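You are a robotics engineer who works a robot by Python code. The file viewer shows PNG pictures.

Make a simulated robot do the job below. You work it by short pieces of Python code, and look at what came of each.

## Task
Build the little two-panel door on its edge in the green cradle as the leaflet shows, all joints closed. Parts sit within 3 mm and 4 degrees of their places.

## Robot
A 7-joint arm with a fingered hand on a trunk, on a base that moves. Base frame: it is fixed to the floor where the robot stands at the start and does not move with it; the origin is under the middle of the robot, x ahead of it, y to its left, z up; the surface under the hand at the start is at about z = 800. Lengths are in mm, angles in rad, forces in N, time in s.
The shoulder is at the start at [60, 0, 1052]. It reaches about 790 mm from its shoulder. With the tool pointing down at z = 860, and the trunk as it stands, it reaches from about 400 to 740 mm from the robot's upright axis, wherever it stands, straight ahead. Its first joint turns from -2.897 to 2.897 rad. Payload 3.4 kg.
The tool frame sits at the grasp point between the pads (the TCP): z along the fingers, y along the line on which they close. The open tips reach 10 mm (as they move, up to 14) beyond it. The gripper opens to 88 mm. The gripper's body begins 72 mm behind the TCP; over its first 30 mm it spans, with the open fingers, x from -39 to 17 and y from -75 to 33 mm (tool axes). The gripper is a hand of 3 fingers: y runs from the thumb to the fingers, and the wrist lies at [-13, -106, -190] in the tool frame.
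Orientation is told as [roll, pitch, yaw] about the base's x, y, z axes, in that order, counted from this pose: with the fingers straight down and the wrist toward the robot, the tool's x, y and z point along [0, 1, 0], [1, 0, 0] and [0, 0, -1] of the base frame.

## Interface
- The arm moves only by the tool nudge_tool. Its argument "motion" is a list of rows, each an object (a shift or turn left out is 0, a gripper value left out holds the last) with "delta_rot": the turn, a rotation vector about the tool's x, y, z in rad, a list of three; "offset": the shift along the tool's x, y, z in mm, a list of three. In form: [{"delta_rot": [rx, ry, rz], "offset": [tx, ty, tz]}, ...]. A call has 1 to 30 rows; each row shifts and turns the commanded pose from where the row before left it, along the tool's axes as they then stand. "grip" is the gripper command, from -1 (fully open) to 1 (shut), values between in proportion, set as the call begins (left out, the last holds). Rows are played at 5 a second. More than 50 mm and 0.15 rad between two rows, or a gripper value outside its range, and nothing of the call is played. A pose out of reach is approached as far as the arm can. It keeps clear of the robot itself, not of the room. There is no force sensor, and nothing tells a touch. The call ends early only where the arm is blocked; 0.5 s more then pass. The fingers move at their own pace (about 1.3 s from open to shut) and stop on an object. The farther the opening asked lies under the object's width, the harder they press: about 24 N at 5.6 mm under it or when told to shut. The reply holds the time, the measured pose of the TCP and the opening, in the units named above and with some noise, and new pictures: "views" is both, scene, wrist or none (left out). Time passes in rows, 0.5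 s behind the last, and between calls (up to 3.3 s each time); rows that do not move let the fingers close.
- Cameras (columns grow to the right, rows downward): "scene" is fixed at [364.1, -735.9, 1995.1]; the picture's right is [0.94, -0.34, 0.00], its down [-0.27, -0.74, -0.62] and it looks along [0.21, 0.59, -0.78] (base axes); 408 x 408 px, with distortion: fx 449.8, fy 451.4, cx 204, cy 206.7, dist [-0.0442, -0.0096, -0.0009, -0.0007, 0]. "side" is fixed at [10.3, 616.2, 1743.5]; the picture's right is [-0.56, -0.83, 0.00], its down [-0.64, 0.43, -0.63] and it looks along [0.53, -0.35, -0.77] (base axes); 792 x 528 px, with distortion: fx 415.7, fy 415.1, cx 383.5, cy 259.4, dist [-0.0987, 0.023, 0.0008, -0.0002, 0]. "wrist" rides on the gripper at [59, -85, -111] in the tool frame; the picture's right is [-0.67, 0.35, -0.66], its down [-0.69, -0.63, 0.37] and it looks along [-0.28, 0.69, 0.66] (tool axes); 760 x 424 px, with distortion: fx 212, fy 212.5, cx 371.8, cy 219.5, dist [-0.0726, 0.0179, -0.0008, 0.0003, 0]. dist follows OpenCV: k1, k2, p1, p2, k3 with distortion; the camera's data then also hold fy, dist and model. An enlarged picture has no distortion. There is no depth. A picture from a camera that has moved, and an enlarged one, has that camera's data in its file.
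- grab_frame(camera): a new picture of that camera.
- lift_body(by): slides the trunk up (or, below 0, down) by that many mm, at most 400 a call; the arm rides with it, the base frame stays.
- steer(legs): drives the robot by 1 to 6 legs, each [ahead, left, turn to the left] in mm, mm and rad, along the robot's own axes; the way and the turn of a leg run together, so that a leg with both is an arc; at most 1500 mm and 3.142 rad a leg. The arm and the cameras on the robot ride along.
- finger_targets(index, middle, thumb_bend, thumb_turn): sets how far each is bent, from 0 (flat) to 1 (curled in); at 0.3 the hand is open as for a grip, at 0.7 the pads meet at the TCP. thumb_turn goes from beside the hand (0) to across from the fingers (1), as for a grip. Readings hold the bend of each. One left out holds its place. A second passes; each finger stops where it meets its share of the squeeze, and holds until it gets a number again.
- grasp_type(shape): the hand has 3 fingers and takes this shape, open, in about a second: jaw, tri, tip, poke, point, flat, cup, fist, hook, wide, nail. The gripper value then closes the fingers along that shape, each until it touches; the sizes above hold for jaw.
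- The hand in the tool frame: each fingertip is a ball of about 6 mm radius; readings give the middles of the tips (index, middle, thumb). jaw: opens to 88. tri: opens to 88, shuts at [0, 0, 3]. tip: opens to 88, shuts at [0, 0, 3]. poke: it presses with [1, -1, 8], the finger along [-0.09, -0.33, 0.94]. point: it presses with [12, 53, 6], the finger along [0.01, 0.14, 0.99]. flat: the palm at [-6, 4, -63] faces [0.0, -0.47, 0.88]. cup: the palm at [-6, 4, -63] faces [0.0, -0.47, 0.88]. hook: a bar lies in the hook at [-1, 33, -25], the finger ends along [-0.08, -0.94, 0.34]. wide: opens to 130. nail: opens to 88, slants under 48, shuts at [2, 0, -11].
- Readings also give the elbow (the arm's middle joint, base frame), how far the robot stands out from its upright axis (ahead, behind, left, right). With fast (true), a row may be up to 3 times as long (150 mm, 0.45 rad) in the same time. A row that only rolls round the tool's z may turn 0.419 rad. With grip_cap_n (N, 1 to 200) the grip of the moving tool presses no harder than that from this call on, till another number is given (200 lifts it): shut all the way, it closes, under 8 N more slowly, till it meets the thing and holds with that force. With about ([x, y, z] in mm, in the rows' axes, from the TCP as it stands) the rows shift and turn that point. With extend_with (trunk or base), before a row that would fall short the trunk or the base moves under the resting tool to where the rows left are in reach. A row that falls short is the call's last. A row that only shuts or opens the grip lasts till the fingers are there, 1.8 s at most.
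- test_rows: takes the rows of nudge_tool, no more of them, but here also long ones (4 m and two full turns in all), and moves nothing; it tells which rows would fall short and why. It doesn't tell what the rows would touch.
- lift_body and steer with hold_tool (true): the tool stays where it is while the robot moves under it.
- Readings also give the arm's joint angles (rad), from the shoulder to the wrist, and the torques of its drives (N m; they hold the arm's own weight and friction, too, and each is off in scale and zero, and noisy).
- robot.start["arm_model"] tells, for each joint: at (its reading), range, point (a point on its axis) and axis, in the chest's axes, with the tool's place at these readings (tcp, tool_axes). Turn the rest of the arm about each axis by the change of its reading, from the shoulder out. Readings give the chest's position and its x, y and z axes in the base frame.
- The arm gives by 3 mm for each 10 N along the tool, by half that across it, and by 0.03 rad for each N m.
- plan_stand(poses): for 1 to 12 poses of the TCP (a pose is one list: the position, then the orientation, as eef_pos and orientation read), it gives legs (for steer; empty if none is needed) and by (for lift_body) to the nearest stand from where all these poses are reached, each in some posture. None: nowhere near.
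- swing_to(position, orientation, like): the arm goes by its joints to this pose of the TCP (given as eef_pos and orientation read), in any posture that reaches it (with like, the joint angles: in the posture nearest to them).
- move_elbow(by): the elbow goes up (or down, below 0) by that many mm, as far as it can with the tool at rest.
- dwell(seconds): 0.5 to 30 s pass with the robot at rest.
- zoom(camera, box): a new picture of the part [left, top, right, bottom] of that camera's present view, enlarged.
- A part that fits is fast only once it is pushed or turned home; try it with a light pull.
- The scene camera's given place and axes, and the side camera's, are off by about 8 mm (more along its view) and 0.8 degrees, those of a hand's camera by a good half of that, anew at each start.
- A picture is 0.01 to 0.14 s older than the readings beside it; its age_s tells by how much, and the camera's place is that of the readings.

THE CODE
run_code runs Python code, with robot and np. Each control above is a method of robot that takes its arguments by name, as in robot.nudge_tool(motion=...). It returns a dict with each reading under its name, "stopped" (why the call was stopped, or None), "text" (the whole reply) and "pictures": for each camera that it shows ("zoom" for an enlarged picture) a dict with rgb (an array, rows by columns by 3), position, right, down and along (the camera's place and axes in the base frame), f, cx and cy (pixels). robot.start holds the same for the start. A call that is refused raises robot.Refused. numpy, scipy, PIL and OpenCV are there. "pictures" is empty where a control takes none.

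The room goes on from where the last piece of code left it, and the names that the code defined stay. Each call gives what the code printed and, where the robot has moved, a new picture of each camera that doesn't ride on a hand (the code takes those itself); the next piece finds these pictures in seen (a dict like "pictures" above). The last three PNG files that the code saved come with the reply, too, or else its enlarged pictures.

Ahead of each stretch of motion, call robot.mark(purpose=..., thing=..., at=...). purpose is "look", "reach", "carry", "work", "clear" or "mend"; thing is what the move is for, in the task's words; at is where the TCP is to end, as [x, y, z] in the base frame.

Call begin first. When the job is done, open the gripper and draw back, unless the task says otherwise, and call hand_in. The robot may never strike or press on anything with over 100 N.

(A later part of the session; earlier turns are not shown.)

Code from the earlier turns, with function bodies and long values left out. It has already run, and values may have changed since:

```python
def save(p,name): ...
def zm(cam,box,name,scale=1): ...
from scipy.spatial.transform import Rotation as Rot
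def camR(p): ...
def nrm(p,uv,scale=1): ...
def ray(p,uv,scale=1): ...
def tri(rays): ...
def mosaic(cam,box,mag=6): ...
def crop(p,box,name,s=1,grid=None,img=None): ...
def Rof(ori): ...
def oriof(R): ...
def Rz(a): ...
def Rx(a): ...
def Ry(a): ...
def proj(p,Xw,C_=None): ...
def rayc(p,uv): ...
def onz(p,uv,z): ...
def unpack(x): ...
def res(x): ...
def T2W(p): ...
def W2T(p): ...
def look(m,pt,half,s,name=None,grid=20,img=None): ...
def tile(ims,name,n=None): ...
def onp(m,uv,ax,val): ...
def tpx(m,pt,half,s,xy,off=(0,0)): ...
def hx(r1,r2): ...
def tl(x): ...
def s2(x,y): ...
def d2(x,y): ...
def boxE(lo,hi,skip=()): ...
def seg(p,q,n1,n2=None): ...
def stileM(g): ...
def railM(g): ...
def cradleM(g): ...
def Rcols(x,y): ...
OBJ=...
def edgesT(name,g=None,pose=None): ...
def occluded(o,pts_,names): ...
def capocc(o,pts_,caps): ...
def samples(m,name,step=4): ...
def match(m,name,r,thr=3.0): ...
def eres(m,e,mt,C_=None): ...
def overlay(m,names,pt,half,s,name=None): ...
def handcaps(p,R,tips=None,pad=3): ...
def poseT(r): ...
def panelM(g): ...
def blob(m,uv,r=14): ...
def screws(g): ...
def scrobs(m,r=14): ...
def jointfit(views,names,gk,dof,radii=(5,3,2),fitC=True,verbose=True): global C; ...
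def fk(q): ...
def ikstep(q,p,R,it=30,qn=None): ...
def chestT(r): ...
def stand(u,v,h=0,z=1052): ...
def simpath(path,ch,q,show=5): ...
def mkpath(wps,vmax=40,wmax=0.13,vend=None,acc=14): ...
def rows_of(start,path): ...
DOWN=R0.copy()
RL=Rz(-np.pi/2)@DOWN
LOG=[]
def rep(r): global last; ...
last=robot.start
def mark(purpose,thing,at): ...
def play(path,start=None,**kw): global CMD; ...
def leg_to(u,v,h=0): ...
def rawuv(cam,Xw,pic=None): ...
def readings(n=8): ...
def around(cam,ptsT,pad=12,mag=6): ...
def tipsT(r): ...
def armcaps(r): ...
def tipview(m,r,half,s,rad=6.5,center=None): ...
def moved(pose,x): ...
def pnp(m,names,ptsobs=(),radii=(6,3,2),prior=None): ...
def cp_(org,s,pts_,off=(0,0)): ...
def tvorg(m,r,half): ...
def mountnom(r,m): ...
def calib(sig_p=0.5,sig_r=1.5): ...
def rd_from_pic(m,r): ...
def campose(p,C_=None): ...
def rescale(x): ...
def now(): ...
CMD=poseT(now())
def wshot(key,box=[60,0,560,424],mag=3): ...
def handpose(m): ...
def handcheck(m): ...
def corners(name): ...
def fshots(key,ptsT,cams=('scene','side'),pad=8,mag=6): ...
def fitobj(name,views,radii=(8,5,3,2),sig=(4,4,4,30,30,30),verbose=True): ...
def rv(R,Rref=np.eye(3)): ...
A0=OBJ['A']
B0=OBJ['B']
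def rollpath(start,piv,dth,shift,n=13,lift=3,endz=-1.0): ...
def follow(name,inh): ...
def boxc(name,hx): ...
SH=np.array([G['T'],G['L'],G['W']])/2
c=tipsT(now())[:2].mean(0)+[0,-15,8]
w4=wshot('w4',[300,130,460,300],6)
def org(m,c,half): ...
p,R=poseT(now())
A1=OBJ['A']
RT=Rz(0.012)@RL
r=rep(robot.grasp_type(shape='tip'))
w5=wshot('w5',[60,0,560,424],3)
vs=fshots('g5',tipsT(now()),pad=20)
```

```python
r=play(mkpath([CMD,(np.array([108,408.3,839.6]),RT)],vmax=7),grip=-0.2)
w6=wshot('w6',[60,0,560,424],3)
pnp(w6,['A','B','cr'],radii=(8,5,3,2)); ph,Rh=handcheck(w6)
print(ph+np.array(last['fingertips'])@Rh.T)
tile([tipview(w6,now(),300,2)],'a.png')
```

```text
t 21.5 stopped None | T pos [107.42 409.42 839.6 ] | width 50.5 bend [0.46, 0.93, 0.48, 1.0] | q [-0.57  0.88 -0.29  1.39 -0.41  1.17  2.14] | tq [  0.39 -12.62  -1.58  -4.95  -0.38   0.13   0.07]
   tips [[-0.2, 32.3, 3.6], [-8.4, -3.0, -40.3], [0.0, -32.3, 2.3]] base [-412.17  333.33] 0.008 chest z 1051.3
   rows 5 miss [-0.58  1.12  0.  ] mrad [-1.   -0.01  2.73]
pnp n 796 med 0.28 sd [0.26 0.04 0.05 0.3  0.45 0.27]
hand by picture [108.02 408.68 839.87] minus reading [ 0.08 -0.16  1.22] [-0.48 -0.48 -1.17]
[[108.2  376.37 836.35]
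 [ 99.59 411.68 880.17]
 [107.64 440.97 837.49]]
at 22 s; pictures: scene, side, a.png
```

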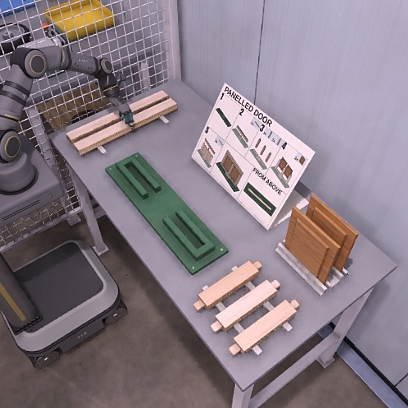

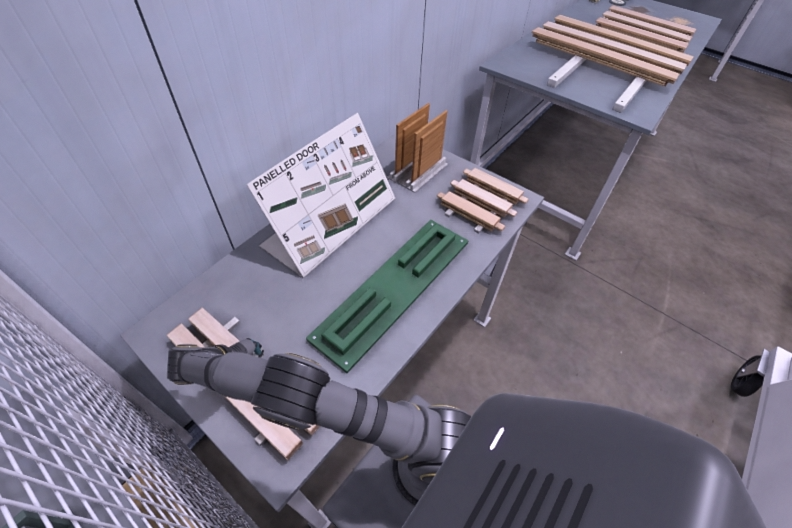

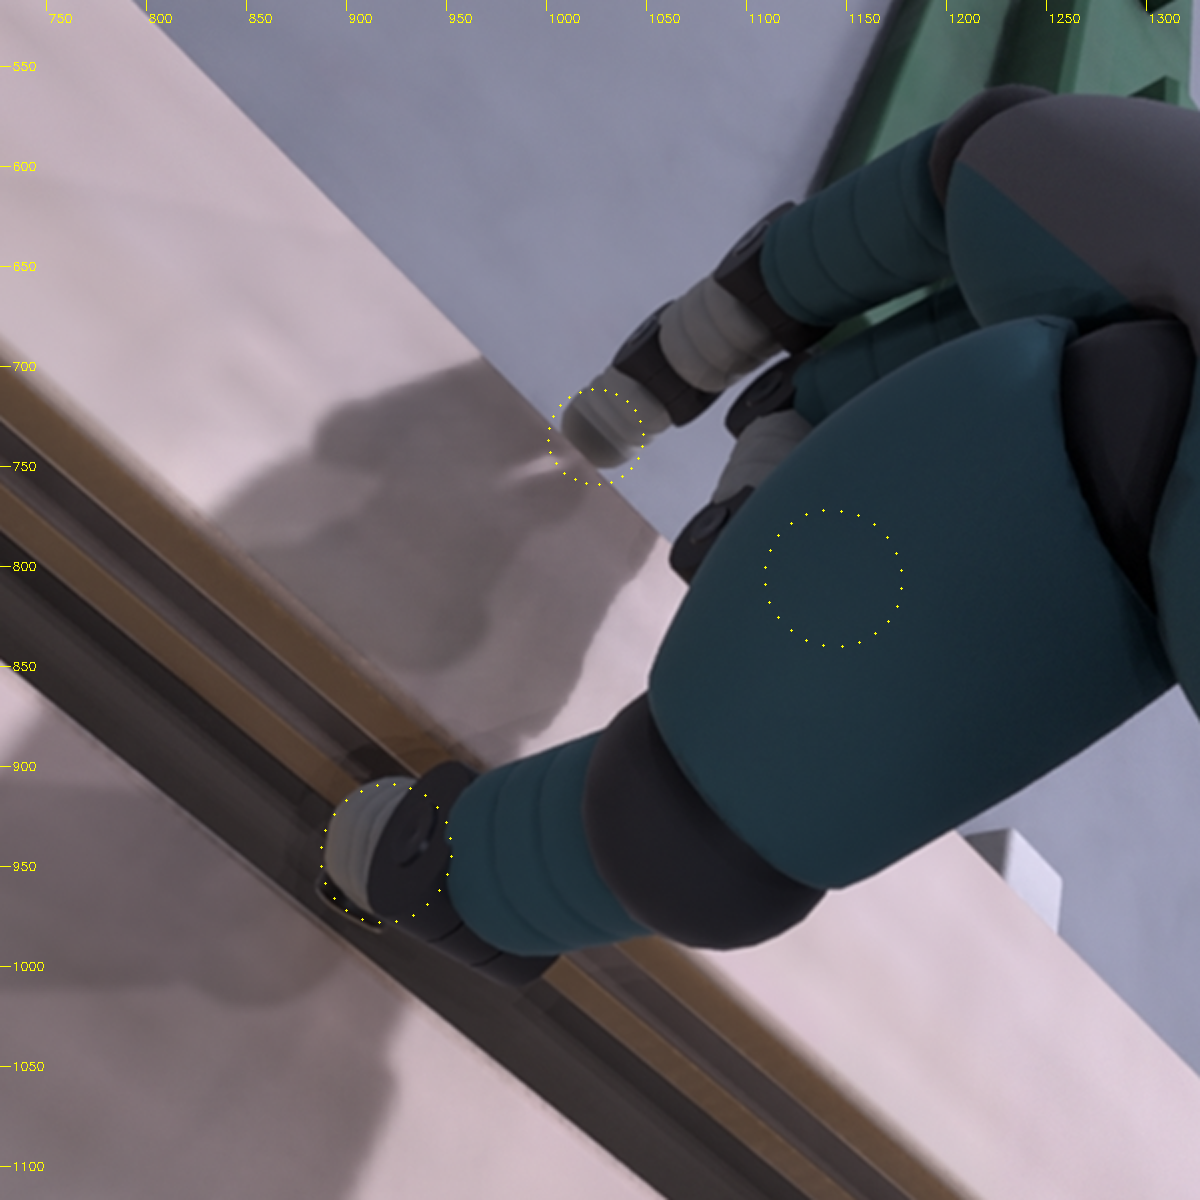

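```python
r=play([(CMD[0]+[0,-0.4,-1.7],RT)])
r=play([CMD],grip=1,grip_cap_n=14)
w7=wshot('w7',[60,0,560,424],3)
A1=(A1[0],Rz(0.0123)@A0[1]); OBJ['A']=A1
vs=fshots('g7',corners('A')); fitobj('A',vs); print(OBJ['A'][0]-A1[0],rv(OBJ['A'][1],A1[1]))
pnp(w7,['A','B','cr'],radii=(8,5,3,2)); ph,Rh=handcheck(w7)
print(ph+np.array(last['fingertips'])@Rh.T)
tile([tipview(w7,now(),200,2),tipview(vs[0],now(),80,5)],'a.png')
```

```text
t 22.3 stopped None | T pos [108.71 409.55 839.8 ] | width 50.5 bend [0.46, 0.93, 0.48, 1.0] | q [-0.57  0.88 -0.29  1.39 -0.41  1.17  2.14] | tq [  0.42 -12.64  -1.87  -4.99  -0.31   0.13   0.  ]
   tips [[-0.2, 32.3, 3.6], [-8.4, -3.0, -40.3], [0.0, -32.3, 2.3]] base [-412.17  333.33] 0.008 chest z 1051.3
   rows 1 miss [0.71 1.65 1.9 ] mrad [-0.97 -2.01  2.73]
t 23.6 stopped None | T pos [108.91 409.18 839.6 ] | width 38.5 bend [0.52, 0.97, 0.54, 1.0] | q [-0.57  0.88 -0.29  1.39 -0.41  1.17  2.14] | tq [ -0.21 -13.22  -1.62  -4.85  -0.27   0.22   0.02]
   tips [[0.0, 25.7, 2.9], [-7.3, -3.1, -45.3], [1.0, -26.6, 2.5]] base [-412.17  333.33] 0.008 chest z 1051.3
   rows 1 miss [0.91 1.28 1.7 ] mrad [0.   0.   0.73]
A n [354, 85] med [np.float64(0.12), np.float64(0.16)] sd [0.12 0.19 0.19 2.55 0.96 1.05] pos [107.85 407.97 827.38]
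[-0.08 -0.12  0.08] [ 7.26 -0.14  1.43]
pnp n 794 med 0.31 sd [0.27 0.04 0.05 0.36 0.53 0.33]
hand by picture [108.01 407.78 839.09] minus reading [ 1.09 -0.13  1.15] [-1.66 -1.64  1.56]
[[108.33 382.08 836.26]
 [100.66 410.92 884.38]
 [108.68 434.39 836.51]]
at 24 s; pictures: scene, side, a.png
```

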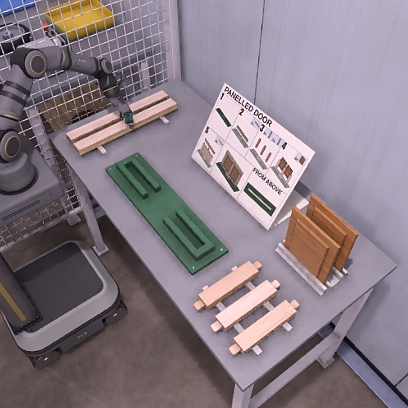

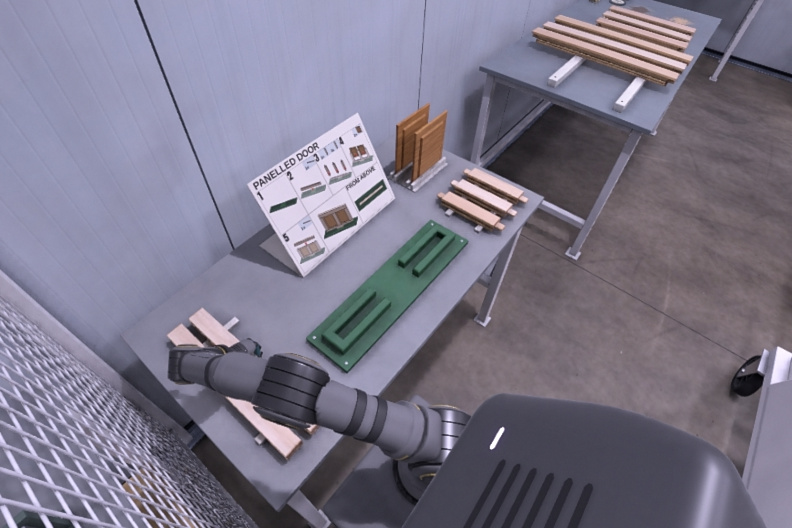

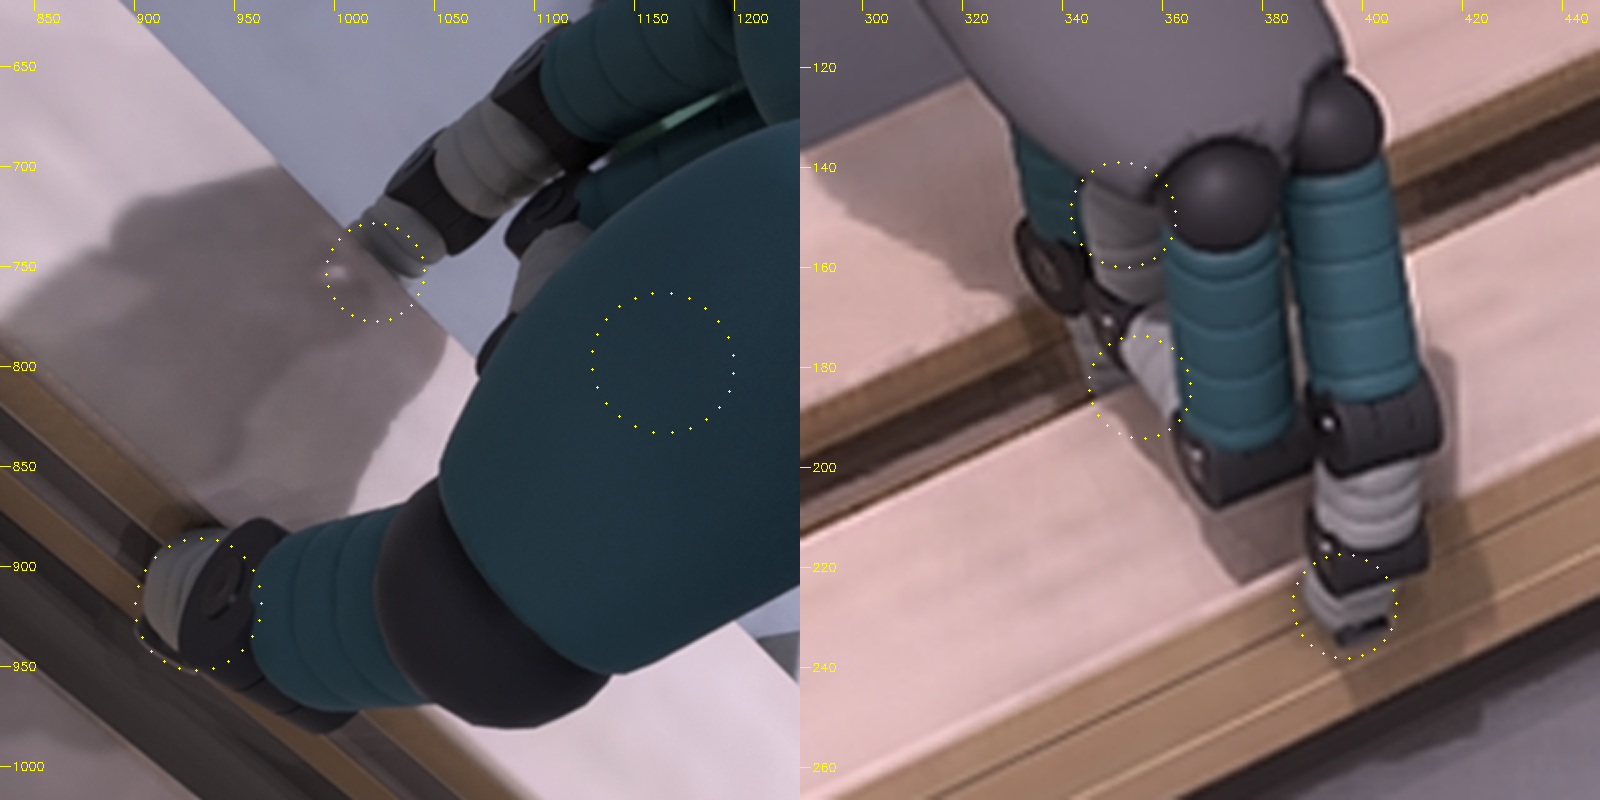

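```python
def rollpath(start,piv,dth,shift,n=13,lift=3,endz=-1.0,ax=(1,0,0)):
    out=[]
    for k in range(1,n+1):
        t=k/n; s=t*t*(3-2*t)*0.7+0.3*t
        Rr=Rot.from_rotvec(np.array(ax)*dth*s).as_matrix(); d=np.array([0,shift*s,lift*np.sin(np.pi*min(s,1))+endz*s])
        out.append((piv+Rr@(start[0]-piv)+d,Rr@start[1]))
    return out
piv=np.array([108,385.7,814.2])
path=rollpath((ph,CMD[1]),piv,np.radians(81),0,n=15,lift=0.5,endz=-0.3,ax=Rz(0.0123)@[1,0,0])
h0=poseT(now()); inh=((OBJ['A'][0]-h0[0])@h0[1],h0[1].T@OBJ['A'][1])
mark('work','first stile',path[-1][0])
r=play(path)
follow('A',inh); pred=OBJ['A']
vs=fshots('g8',corners('A')); fitobj('A',vs); print(OBJ['A'][0]-pred[0],rv(OBJ['A'][1],pred[1]),np.degrees(rv(OBJ['A'][1],A0[1])/1e3))
print(boxc('A',SH)); print(tipsT(now()))
tile([overlay(vs[0],['A'],OBJ['A'][0],360,800/720),tipview(vs[1],now(),160,2.5)],'a.png')
```

```text
t 27.3 stopped None | T pos [108.52 364.31 839.2 ] | width 38.0 bend [0.51, 1.0, 0.55, 1.0] | q [0.51 0.99 0.29 1.41 0.54 1.11 0.92] | tq [  0.25 -13.81   2.58  -4.47   0.71   0.63  -0.08]
   tips [[0.0, 25.7, 2.9], [-6.9, -2.3, -48.6], [1.0, -26.6, 2.5]] base [-412.17  333.33] 0.008 chest z 1051.3
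   rows 15 miss [-0.02 -0.27 -0.4 ] mrad [ 3.33 -2.55  1.66]
A n [264, 319] med [np.float64(0.24), np.float64(0.51)] sd [0.1  0.12 0.08 5.35 0.46 0.29] pos [108.67 377.08 838.61]
[-1.49  2.37 -0.65] [-20.43   2.18  -0.04] [80.37  0.35  0.79]
[[-110.71  383.13  813.67]
 [-110.97  390.6   857.72]
 [ 327.97  388.96  815.19]
 [ 327.72  396.43  859.23]
 [-110.39  357.73  817.98]
 [-110.64  365.2   862.03]
 [ 328.3   363.57  819.5 ]
 [ 328.04  371.04  863.54]]
[[109.45 363.14 815.  ]
 [103.11 316.52 850.64]
 [110.17 370.88 866.73]]
at 27 s; pictures: scene, side, a.png
```

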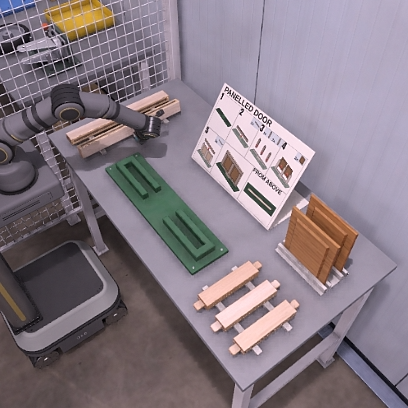

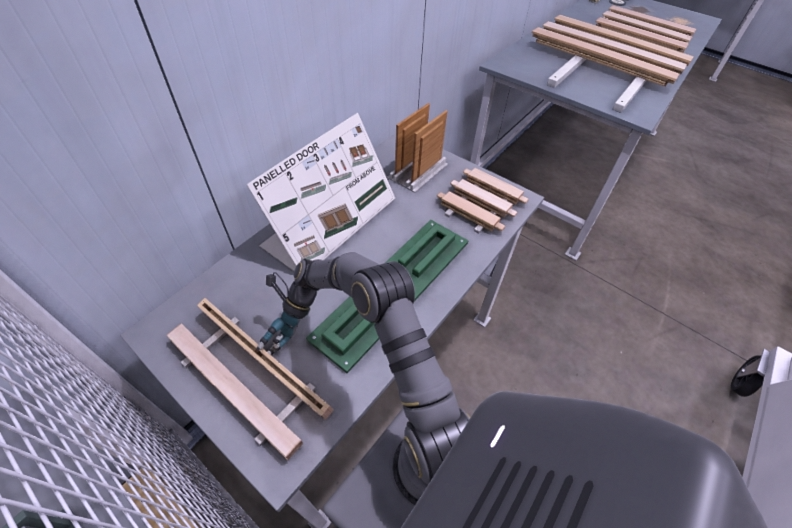

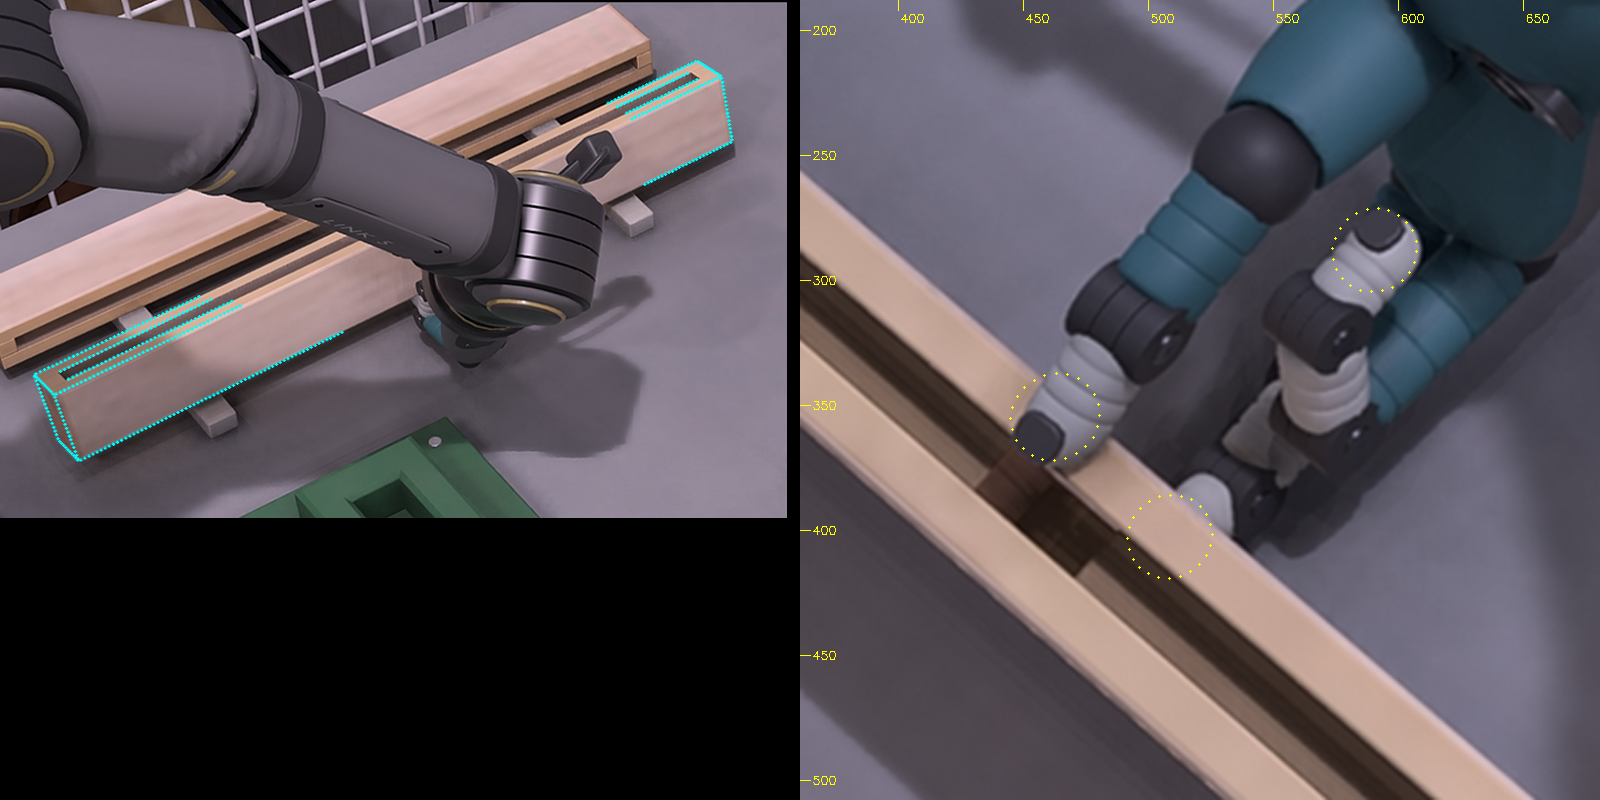

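```python
p,R=CMD
out=[(p,R),(p,R),(p+[0,-2.5,0],R),(p+[0,-6,0.2],R),(p+[0,-10.5,0.5],R),(p+[0,-17,2],R)]
out+=mkpath([out[-1],(np.array([108,346,860.]),Rx(np.radians(55))@RT),(np.array([108,373,888.]),RT)],vmax=35)
mark('clear','first stile',out[-1][0])
r=play(out,grip=-0.12)
OBJ['A']=(np.array([108.5,373.2,836.5]),Rz(0.0133)@Rx(np.pi/2)@A0[1]); pred=OBJ['A']
vs=fshots('g9',corners('A')); fitobj('A',vs); print(OBJ['A'][0]-pred[0],rv(OBJ['A'][1],pred[1]))
print(boxc('A',SH))
tile([overlay(v,['A'],OBJ['A'][0],h,800/(2*h)) for v,h in zip(vs,(360,520))],'a.png')
```

```text
t 32.5 stopped None | T pos [106.66 374.47 888.4 ] | width 50.7 bend [0.47, 0.93, 0.48, 1.0] | q [-0.51  0.73 -0.29  1.46 -0.46  1.2   2.07] | tq [ -0.04 -12.01  -1.64  -5.2   -0.38   0.24   0.06]
   tips [[1.4, 31.1, 4.6], [-7.4, -2.6, -40.2], [0.5, -31.6, 1.1]] base [-412.17  333.33] 0.008 chest z 1051.3
   rows 20 miss [-1.34  1.47  0.4 ] mrad [ 3.01 -0.97 -5.27]
A n [280, 18] med [np.float64(1.02), np.float64(1.15)] sd [0.46 0.9  0.8  9.46 3.77 4.21] pos [106.89 375.93 840.21]
[-1.61  2.73  3.71] [238.96   3.95  12.69]
[[-112.85  388.01  821.49]
 [-112.59  377.44  864.9 ]
 [ 325.72  399.45  821.62]
 [ 325.99  388.87  865.03]
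 [-112.2   362.99  815.39]
 [-111.94  352.42  858.8 ]
 [ 326.38  374.43  815.52]
 [ 326.64  363.86  858.93]]
at 33 s; pictures: scene, side, a.png
```

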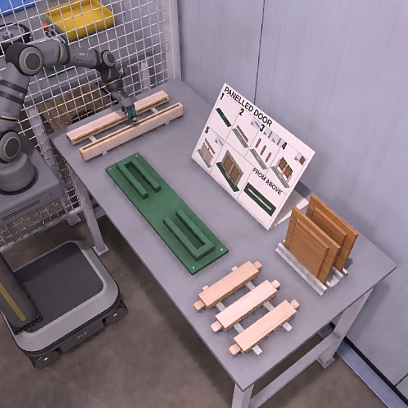

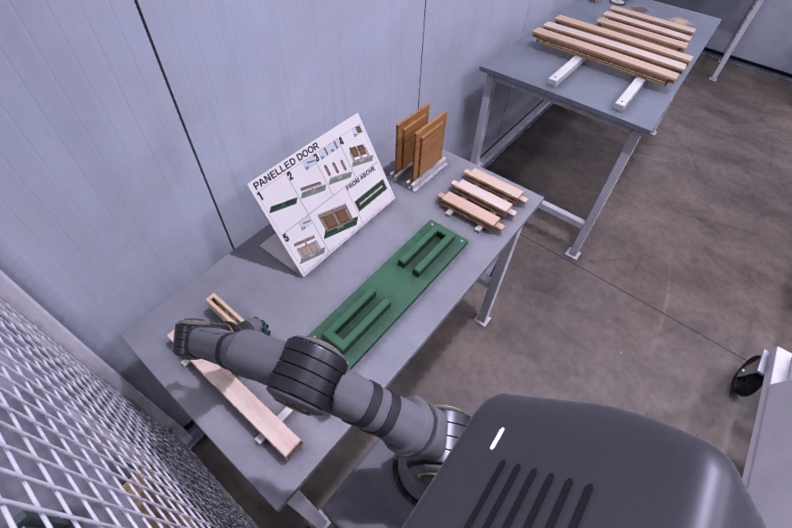

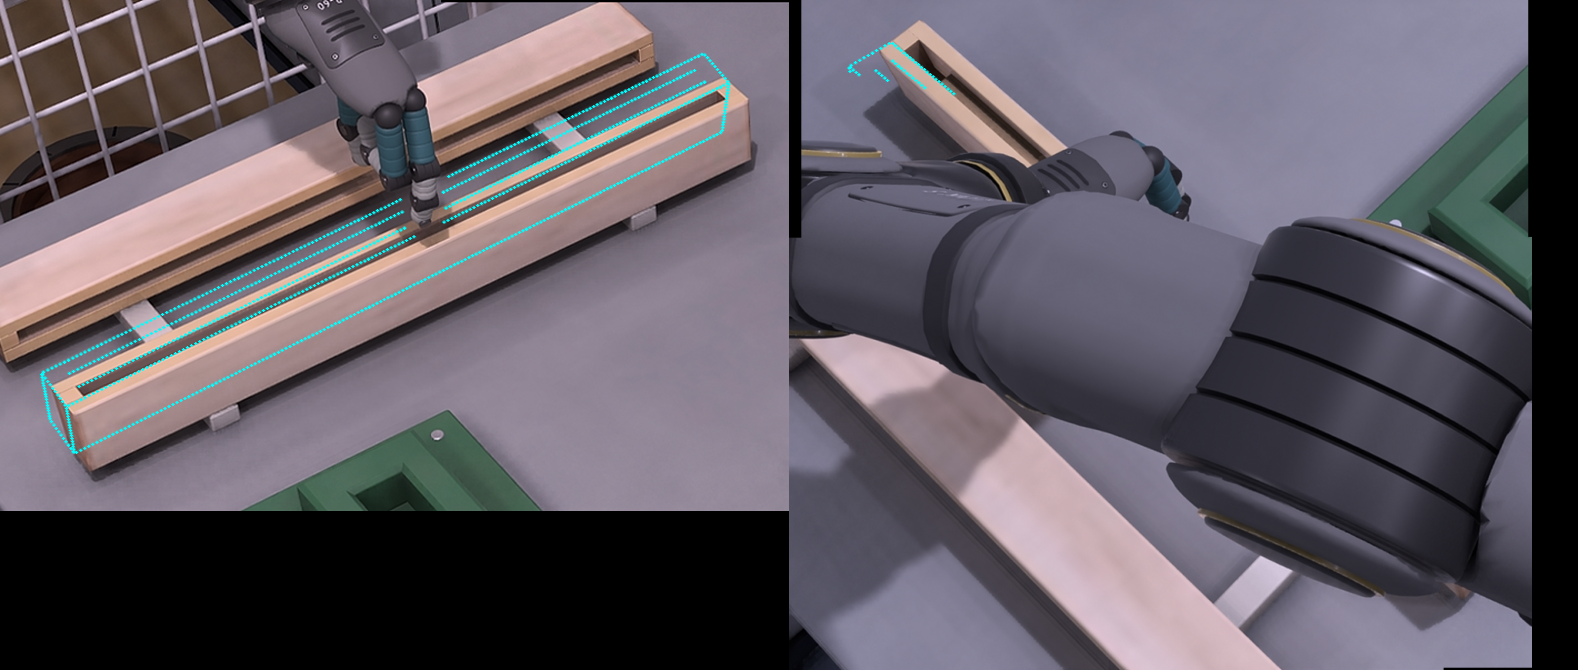

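```python
OBJ['A']=(np.array([109,359,836.5]),Rx(np.pi/2)@A0[1]); pred=OBJ['A']
fitobj('A',vs,radii=(10,6,3,2),sig=(5,8,0.3,2,2,30)); print(OBJ['A'][0]-pred[0],rv(OBJ['A'][1],pred[1]))
print(boxc('A',SH))
mark('reach','first stile',[110,358,842])
r=rep(robot.grasp_type(shape='jaw'))
w10=wshot('w10',[60,0,560,424],3)
pnp(w10,['A','B','cr'],radii=(8,5,3,2)); ph,Rh=handcheck(w10)
tile([overlay(vs[0],['A'],OBJ['A'][0],360,800/720),overlay(w10,['A','B'],OBJ['A'][0],800,0.5)],'a.png')
```

```text
A n [543, 66] med [np.float64(0.22), np.float64(0.69)] sd [0.21 0.3  0.28 3.99 1.48 1.57] pos [107.85 358.32 836.31]
[-1.15 -0.68 -0.19] [ 8.88  2.05 -1.41]
[[-111.55  371.7   814.64]
 [-111.44  371.31  859.32]
 [ 327.18  371.09  813.54]
 [ 327.29  370.69  858.21]
 [-111.59  345.94  814.41]
 [-111.48  345.55  859.09]
 [ 327.14  345.33  813.31]
 [ 327.25  344.93  857.98]]
t 33.4 stopped None | T pos [108.28 375.34 888.  ] | width 79.7 bend [0.31, 0.34, 0.33, 0.98] | q [-0.51  0.73 -0.29  1.46 -0.46  1.2   2.06] | tq [ -0.08 -12.47  -1.7   -4.87  -0.39   0.2    0.04]
   tips [[5.1, 49.0, 1.5], [-8.4, 45.9, 3.1], [-0.2, -50.1, 1.1]] base [-412.17  333.33] 0.008 chest z 1051.3
pnp n 641 med 0.57 sd [0.31 0.08 0.07 0.53 0.6  0.38]
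hand by picture [106.48 373.76 889.29] minus reading [-1.15  0.79  2.33] [4.7  5.82 0.69]
at 35 s; pictures: scene, side, a.png
```

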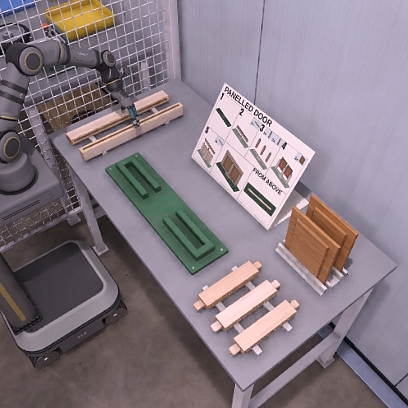

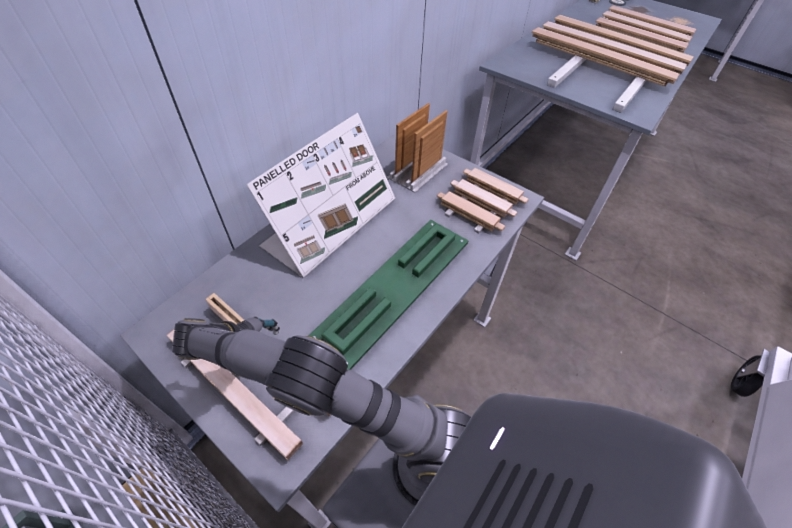

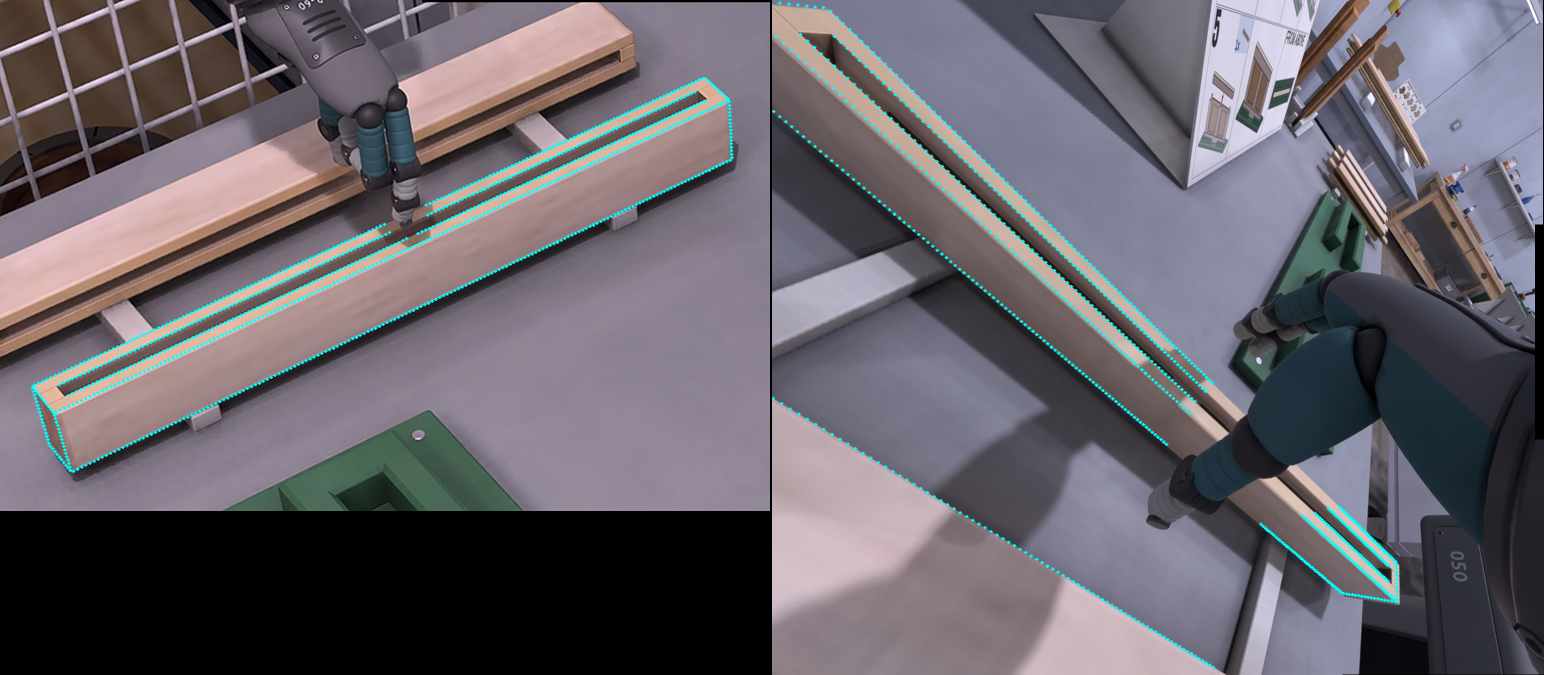

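```python
OBJ['A']=(np.array([107.8,358.4,836.5]),Rz(-0.0014)@Rx(np.pi/2)@Rz(0.00046)@A0[1]); A2=OBJ['A']
gp=np.array([109.2,357.8,846.])
r=play(mkpath([CMD,(gp+[0,2,18],RL),(gp,RL)],vmax=15),grip=-0.1)
r=play([CMD],grip=1,grip_cap_n=200)
h0=poseT(now()); inh=((OBJ['A'][0]-h0[0])@h0[1],h0[1].T@OBJ['A'][1]); print(inh)
vs=fshots('g11',corners('A'),cams=('scene',)); w11=wshot('w11',[60,0,560,424],3)
tile([overlay(vs[0],['A'],OBJ['A'][0],360,800/720),overlay(w11,['A','B'],OBJ['A'][0],800,0.5)],'a.png')
```

```text
t 38.7 stopped None | T pos [109.58 357.73 845.2 ] | width 48.3 bend [0.48, 0.47, 0.48, 1.0] | q [-0.46  0.81 -0.26  1.48 -0.48  1.1   2.11] | tq [ -0.19 -12.61  -1.72  -4.42  -0.34   0.14   0.04]
   tips [[5.1, 30.2, 4.1], [-9.9, 31.0, 3.7], [-0.2, -30.3, 2.8]] base [-412.17  333.33] 0.008 chest z 1051.3
   rows 4 miss [ 0.38 -0.07 -0.8 ] mrad [ 3.    1.   -1.27]
t 40.4 stopped None | T pos [109.76 357.99 844.9 ] | width 20.0 bend [0.61, 0.61, 0.6, 1.0] | q [-0.46  0.81 -0.26  1.48 -0.48  1.1   2.11] | tq [ -0.04 -13.35  -1.9   -4.44  -0.38   0.26   0.07]
   tips [[2.6, 15.3, 2.7], [-9.5, 15.8, 2.8], [-0.5, -19.0, 2.2]] base [-412.17  333.33] 0.008 chest z 1051.3
   rows 1 miss [ 0.56  0.19 -1.1 ] mrad [ 1.   -2.   -0.27]
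(array([-1.17,  0.14,  7.4 ]), array([[-0.,  1.,  0.],
       [ 1.,  0.,  0.],
       [ 0.,  0., -1.]]))
at 40 s; pictures: scene, side, a.png
```

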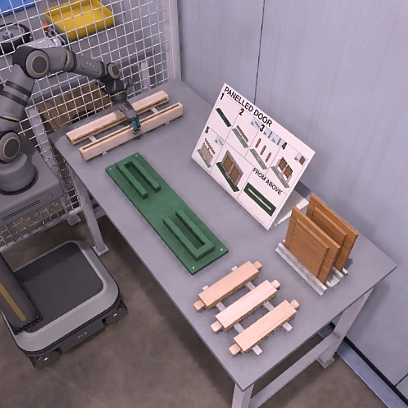

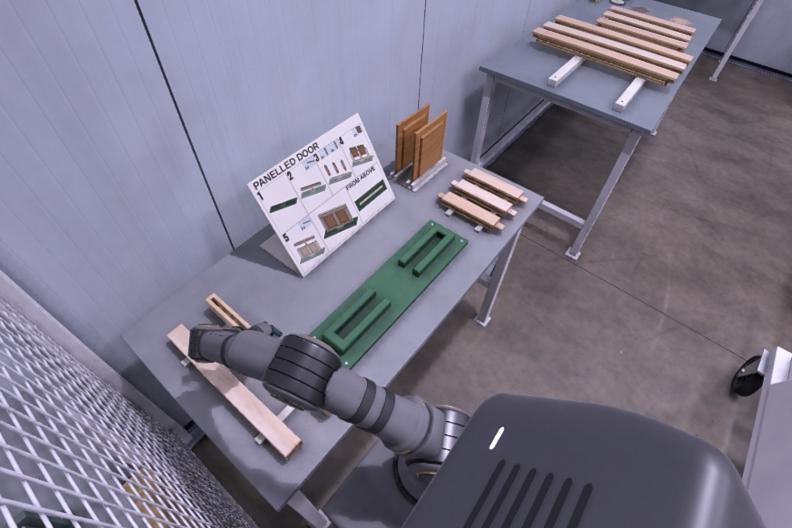

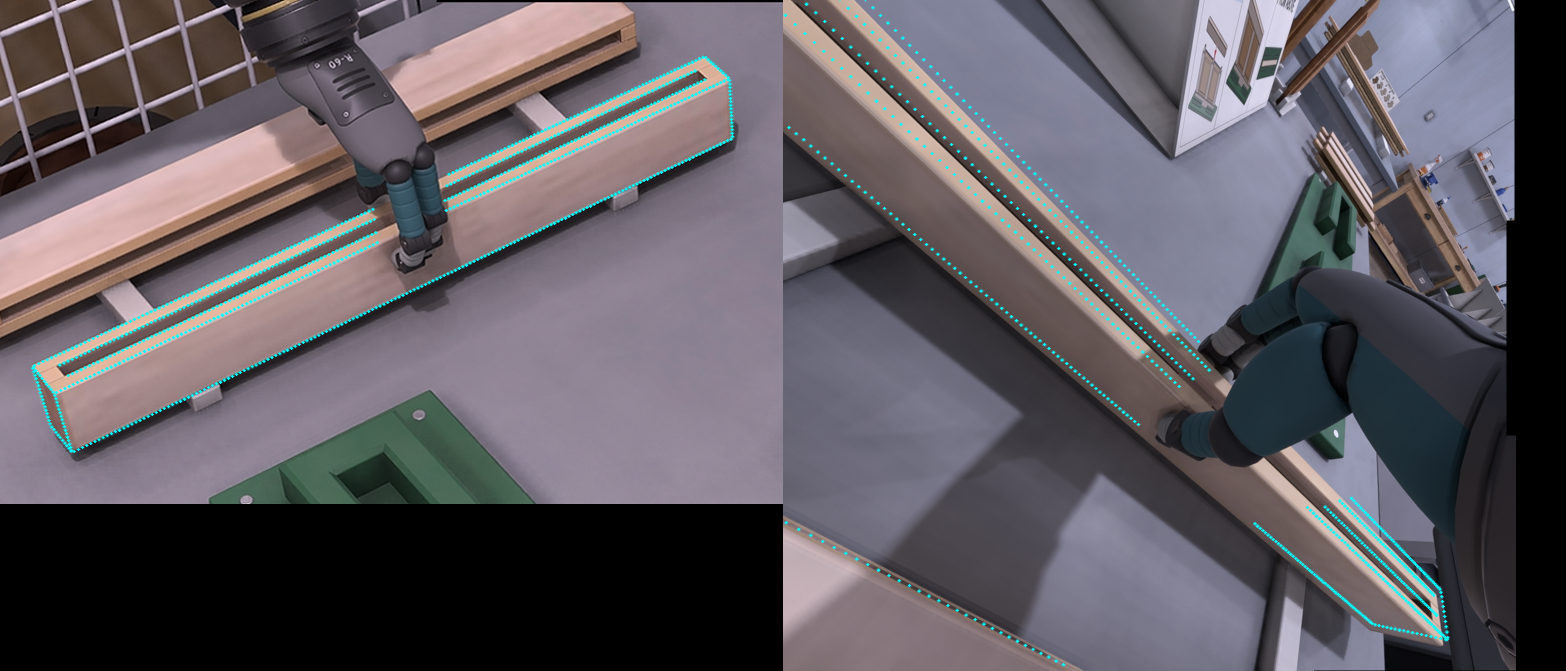

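```python
hv=np.array([0,1.3,884.])
path=mkpath([CMD,(CMD[0]+[0,-6,42],Rz(0.03)@RL),(np.array([62,190,915.]),Rz(0.8)@RL),(hv+[0,0,14],DOWN),(hv,DOWN)],vmax=32,wmax=0.11,acc=8)
print(len(path),robot.test_rows(motion=rows_of(CMD,path))['text']); _=simpath(path,chestT(last),last['joint angles'],4)
mark('carry','first stile',[0,1.3,847.5])
r=play(path)
follow('A',inh); pred=OBJ['A']
vs=fshots('g12',corners('A')); fitobj('A',vs,radii=(12,8,5,3,2)); print(OBJ['A'][0],rv(OBJ['A'][1]))
print(boxc('A',SH))
tile([overlay(v,['A'],OBJ['A'][0],h,800/(2*h)) for v,h in zip(vs,(450,520))],'a.png')
```

```text
20 every row is in reach
fingertips at the last pose, as now bent (base frame): [[561.0, 219.0, 880.0], [565.0, 208.0, 880.0], [529.0, 207.0, 880.0]]
0 [109. 357. 855.] q [-0.48  0.79 -0.28  1.49 -0.48  1.11  2.09] err 0.0 elb [-165.  422. 1212.] wr [  96.  463. 1045.]
4 [102. 319. 903.] q [-0.49  0.54 -0.36  1.73 -0.59  0.92  1.85] err 0.0 elb [-204.  400. 1258.] wr [  61.  417. 1093.]
8 [ 69. 212. 915.] q [-0.28  0.28 -0.46  2.08 -0.78  0.42  1.39] err 0.0 elb [-251.  348. 1293.] wr [ -10.  284. 1104.]
12 [ 32.  97. 913.] q [ 1.02  0.29  0.44  2.07 -0.07  0.17 -0.12] err 0.0 elb [-286.  253. 1292.] wr [ -69.  132. 1103.]
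16 [  1.   5. 902.] q [ 1.64  0.69  0.89  1.77 -0.05  0.46 -0.88] err 0.0 elb [-338.  150. 1238.] wr [-105.    1. 1092.]
19 [  0.   1. 884.] q [ 1.64  0.77  0.88  1.72 -0.06  0.49 -0.98] err 0.0 elb [-339.  135. 1222.] wr [-106.  -11. 1074.]
t 45.8 stopped None | T pos [ -0.37   1.18 882.9 ] | width 17.2 bend [0.62, 0.6, 0.6, 1.0] | q [ 1.62  0.78  0.87  1.72 -0.05  0.49 -0.99] | tq [ -0.4  -10.74   4.    -5.2    0.21  -0.3    0.08]
   tips [[1.3, 14.5, 2.7], [-9.9, 16.2, 3.9], [-5.0, -19.1, 2.0]] base [-412.17  333.33] 0.008 chest z 1051.3
   rows 20 miss [-0.37 -0.12 -1.1 ] mrad [ 4.   -3.   -2.06]
A n [148, 88] med [np.float64(1.06), np.float64(0.82)] sd [0.31 0.95 0.68 8.93 5.01 4.01] pos [ -2.37   1.37 883.3 ]
[ -2.37   1.37 883.3 ] [  2.59 -43.97  -1.13]
[[ -14.49 -217.92  859.84]
 [ -16.46 -218.04  904.48]
 [ -14.02  220.8   860.99]
 [ -15.99  220.69  905.63]
 [  11.24 -217.95  860.98]
 [   9.28 -218.07  905.61]
 [  11.71  220.77  862.12]
 [   9.75  220.66  906.76]]
at 46 s; pictures: scene, side, a.png
```

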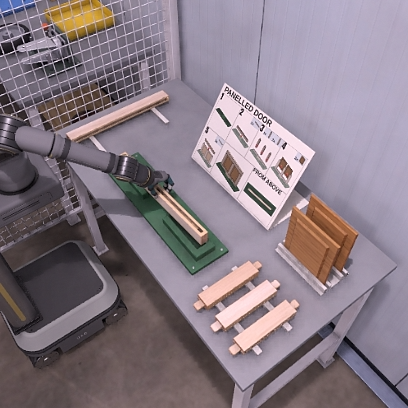

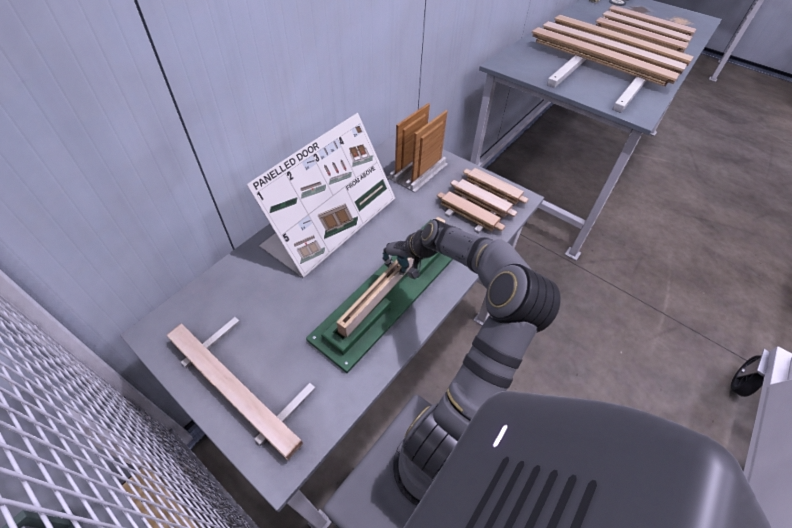

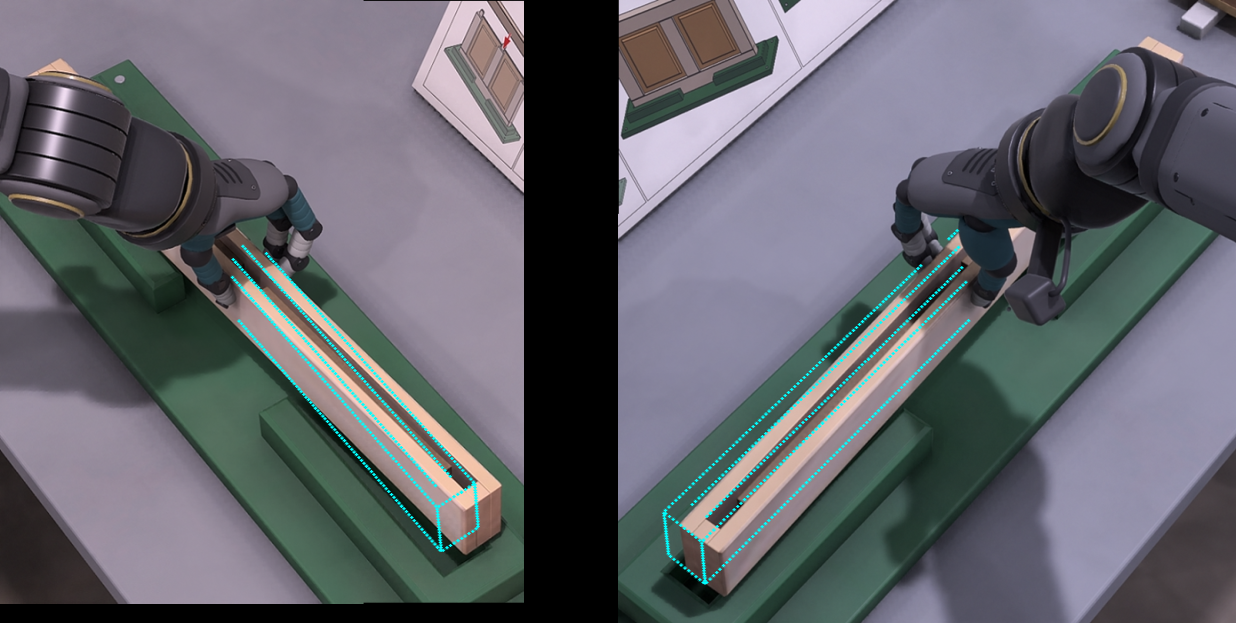

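```python
def score(name,views,r=2.0):
    tot=0;n=0
    for m in views:
        ns=len(samples(m,name)[1]); mt=match(m,name,3,thr=5); e=eres(m,edgesT(name),mt); tot+=np.sum(np.exp(-0.5*(e/0.6)**2)); n+=ns
    return tot/max(n,1)
def multifit(name,views,starts,**kw):
    best=[]
    for s0 in starts:
        OBJ[name]=s0
        try: fitobj(name,views,radii=(10,6,4,2),verbose=False,**kw); best.append((score(name,views),OBJ[name]))
        except Exception as ex: pass
    best.sort(key=lambda b:-b[0]); print('scores',[round(b[0],2) for b in best[:6]]); OBJ[name]=best[0][1]
    return fitobj(name,views,radii=(3,2),**kw)
multifit('A',vs,[moved(pred,np.array([0,dv,0,rx,0,yz])) for yz in (20,45,70) for dv in (0,-4) for rx in (-15,15)])
print(OBJ['A'][0],rv(OBJ['A'][1])); print(boxc('A',SH))
tile([overlay(v,['A'],OBJ['A'][0],h,800/(2*h)) for v,h in zip(vs,(450,520))],'a.png')
```

```text
scores [np.float64(0.37), np.float64(0.37), np.float64(0.37), np.float64(0.37), np.float64(0.37), np.float64(0.37)]
A n [256, 191] med [np.float64(0.53), np.float64(0.95)] sd [0.16 0.56 0.33 5.15 3.15 2.21] pos [  0.1   -2.53 871.58]
[  0.1   -2.53 871.58] [ 4.76 20.35 54.83]
[[  -1.2  -222.18  848.34]
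 [  -0.29 -222.36  893.01]
 [ -25.23  215.89  850.67]
 [ -24.31  215.7   895.34]
 [  24.51 -220.76  847.82]
 [  25.43 -220.95  892.49]
 [   0.49  217.3   850.15]
 [   1.41  217.11  894.82]]
at 46 s; pictures: a.png
```

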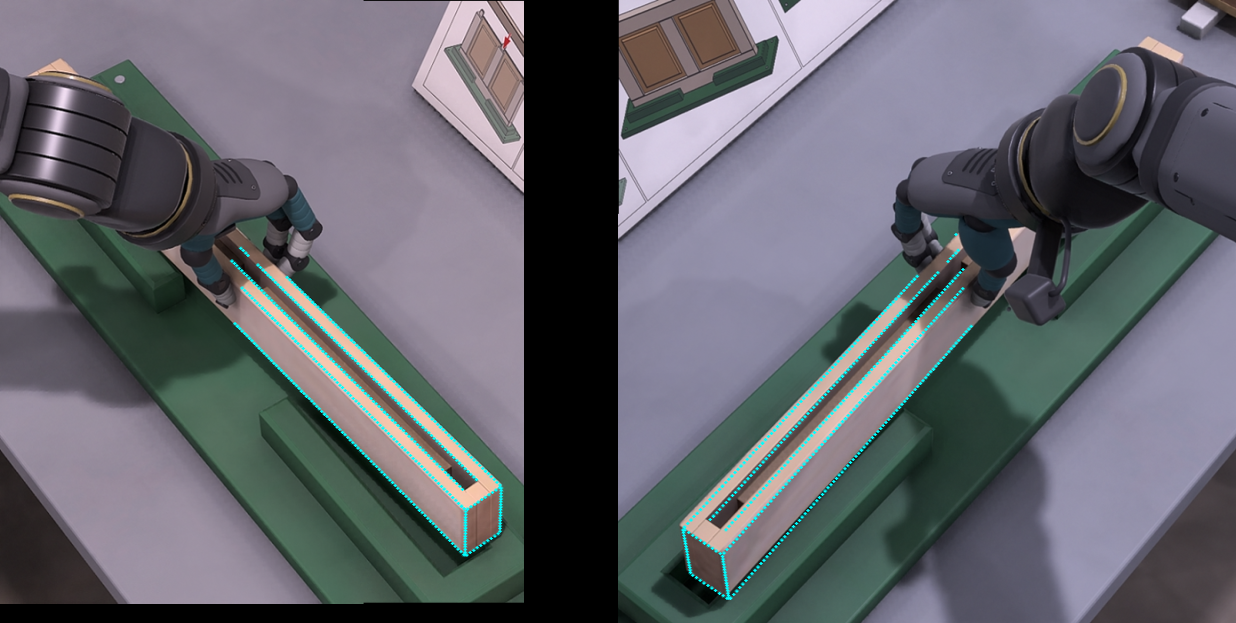

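```python
def armcaps(r):
    p,R=poseT(r); q=np.array(r['joint angles']); cp,cR=chestT(r); ps=fk(q)[2]@cR.T+cp
    return handcaps(p,R,r['fingertips'],pad=1.5)+[(ps[5],ps[4],43),(ps[4],ps[3],55),(ps[3],ps[1],55)]
for v in vs: v['caps']=armcaps(now())
w12=wshot('w12',[60,0,560,424],3)
pA=OBJ['A'][0]; e1=OBJ['A'][1]@[0,210,0]
tile([overlay(vs[0],['A'],pA-e1,90,4),overlay(vs[1],['A'],pA+e1,120,3),overlay(vs[0],['A'],pA+e1,90,4),overlay(vs[1],['A'],pA-e1,90,4)],'a.png',2)
overlay(w12,['A','cr'],pA,1000,0.7,'b.png');
```

```text
at 46 s; pictures: a.png, b.png
```

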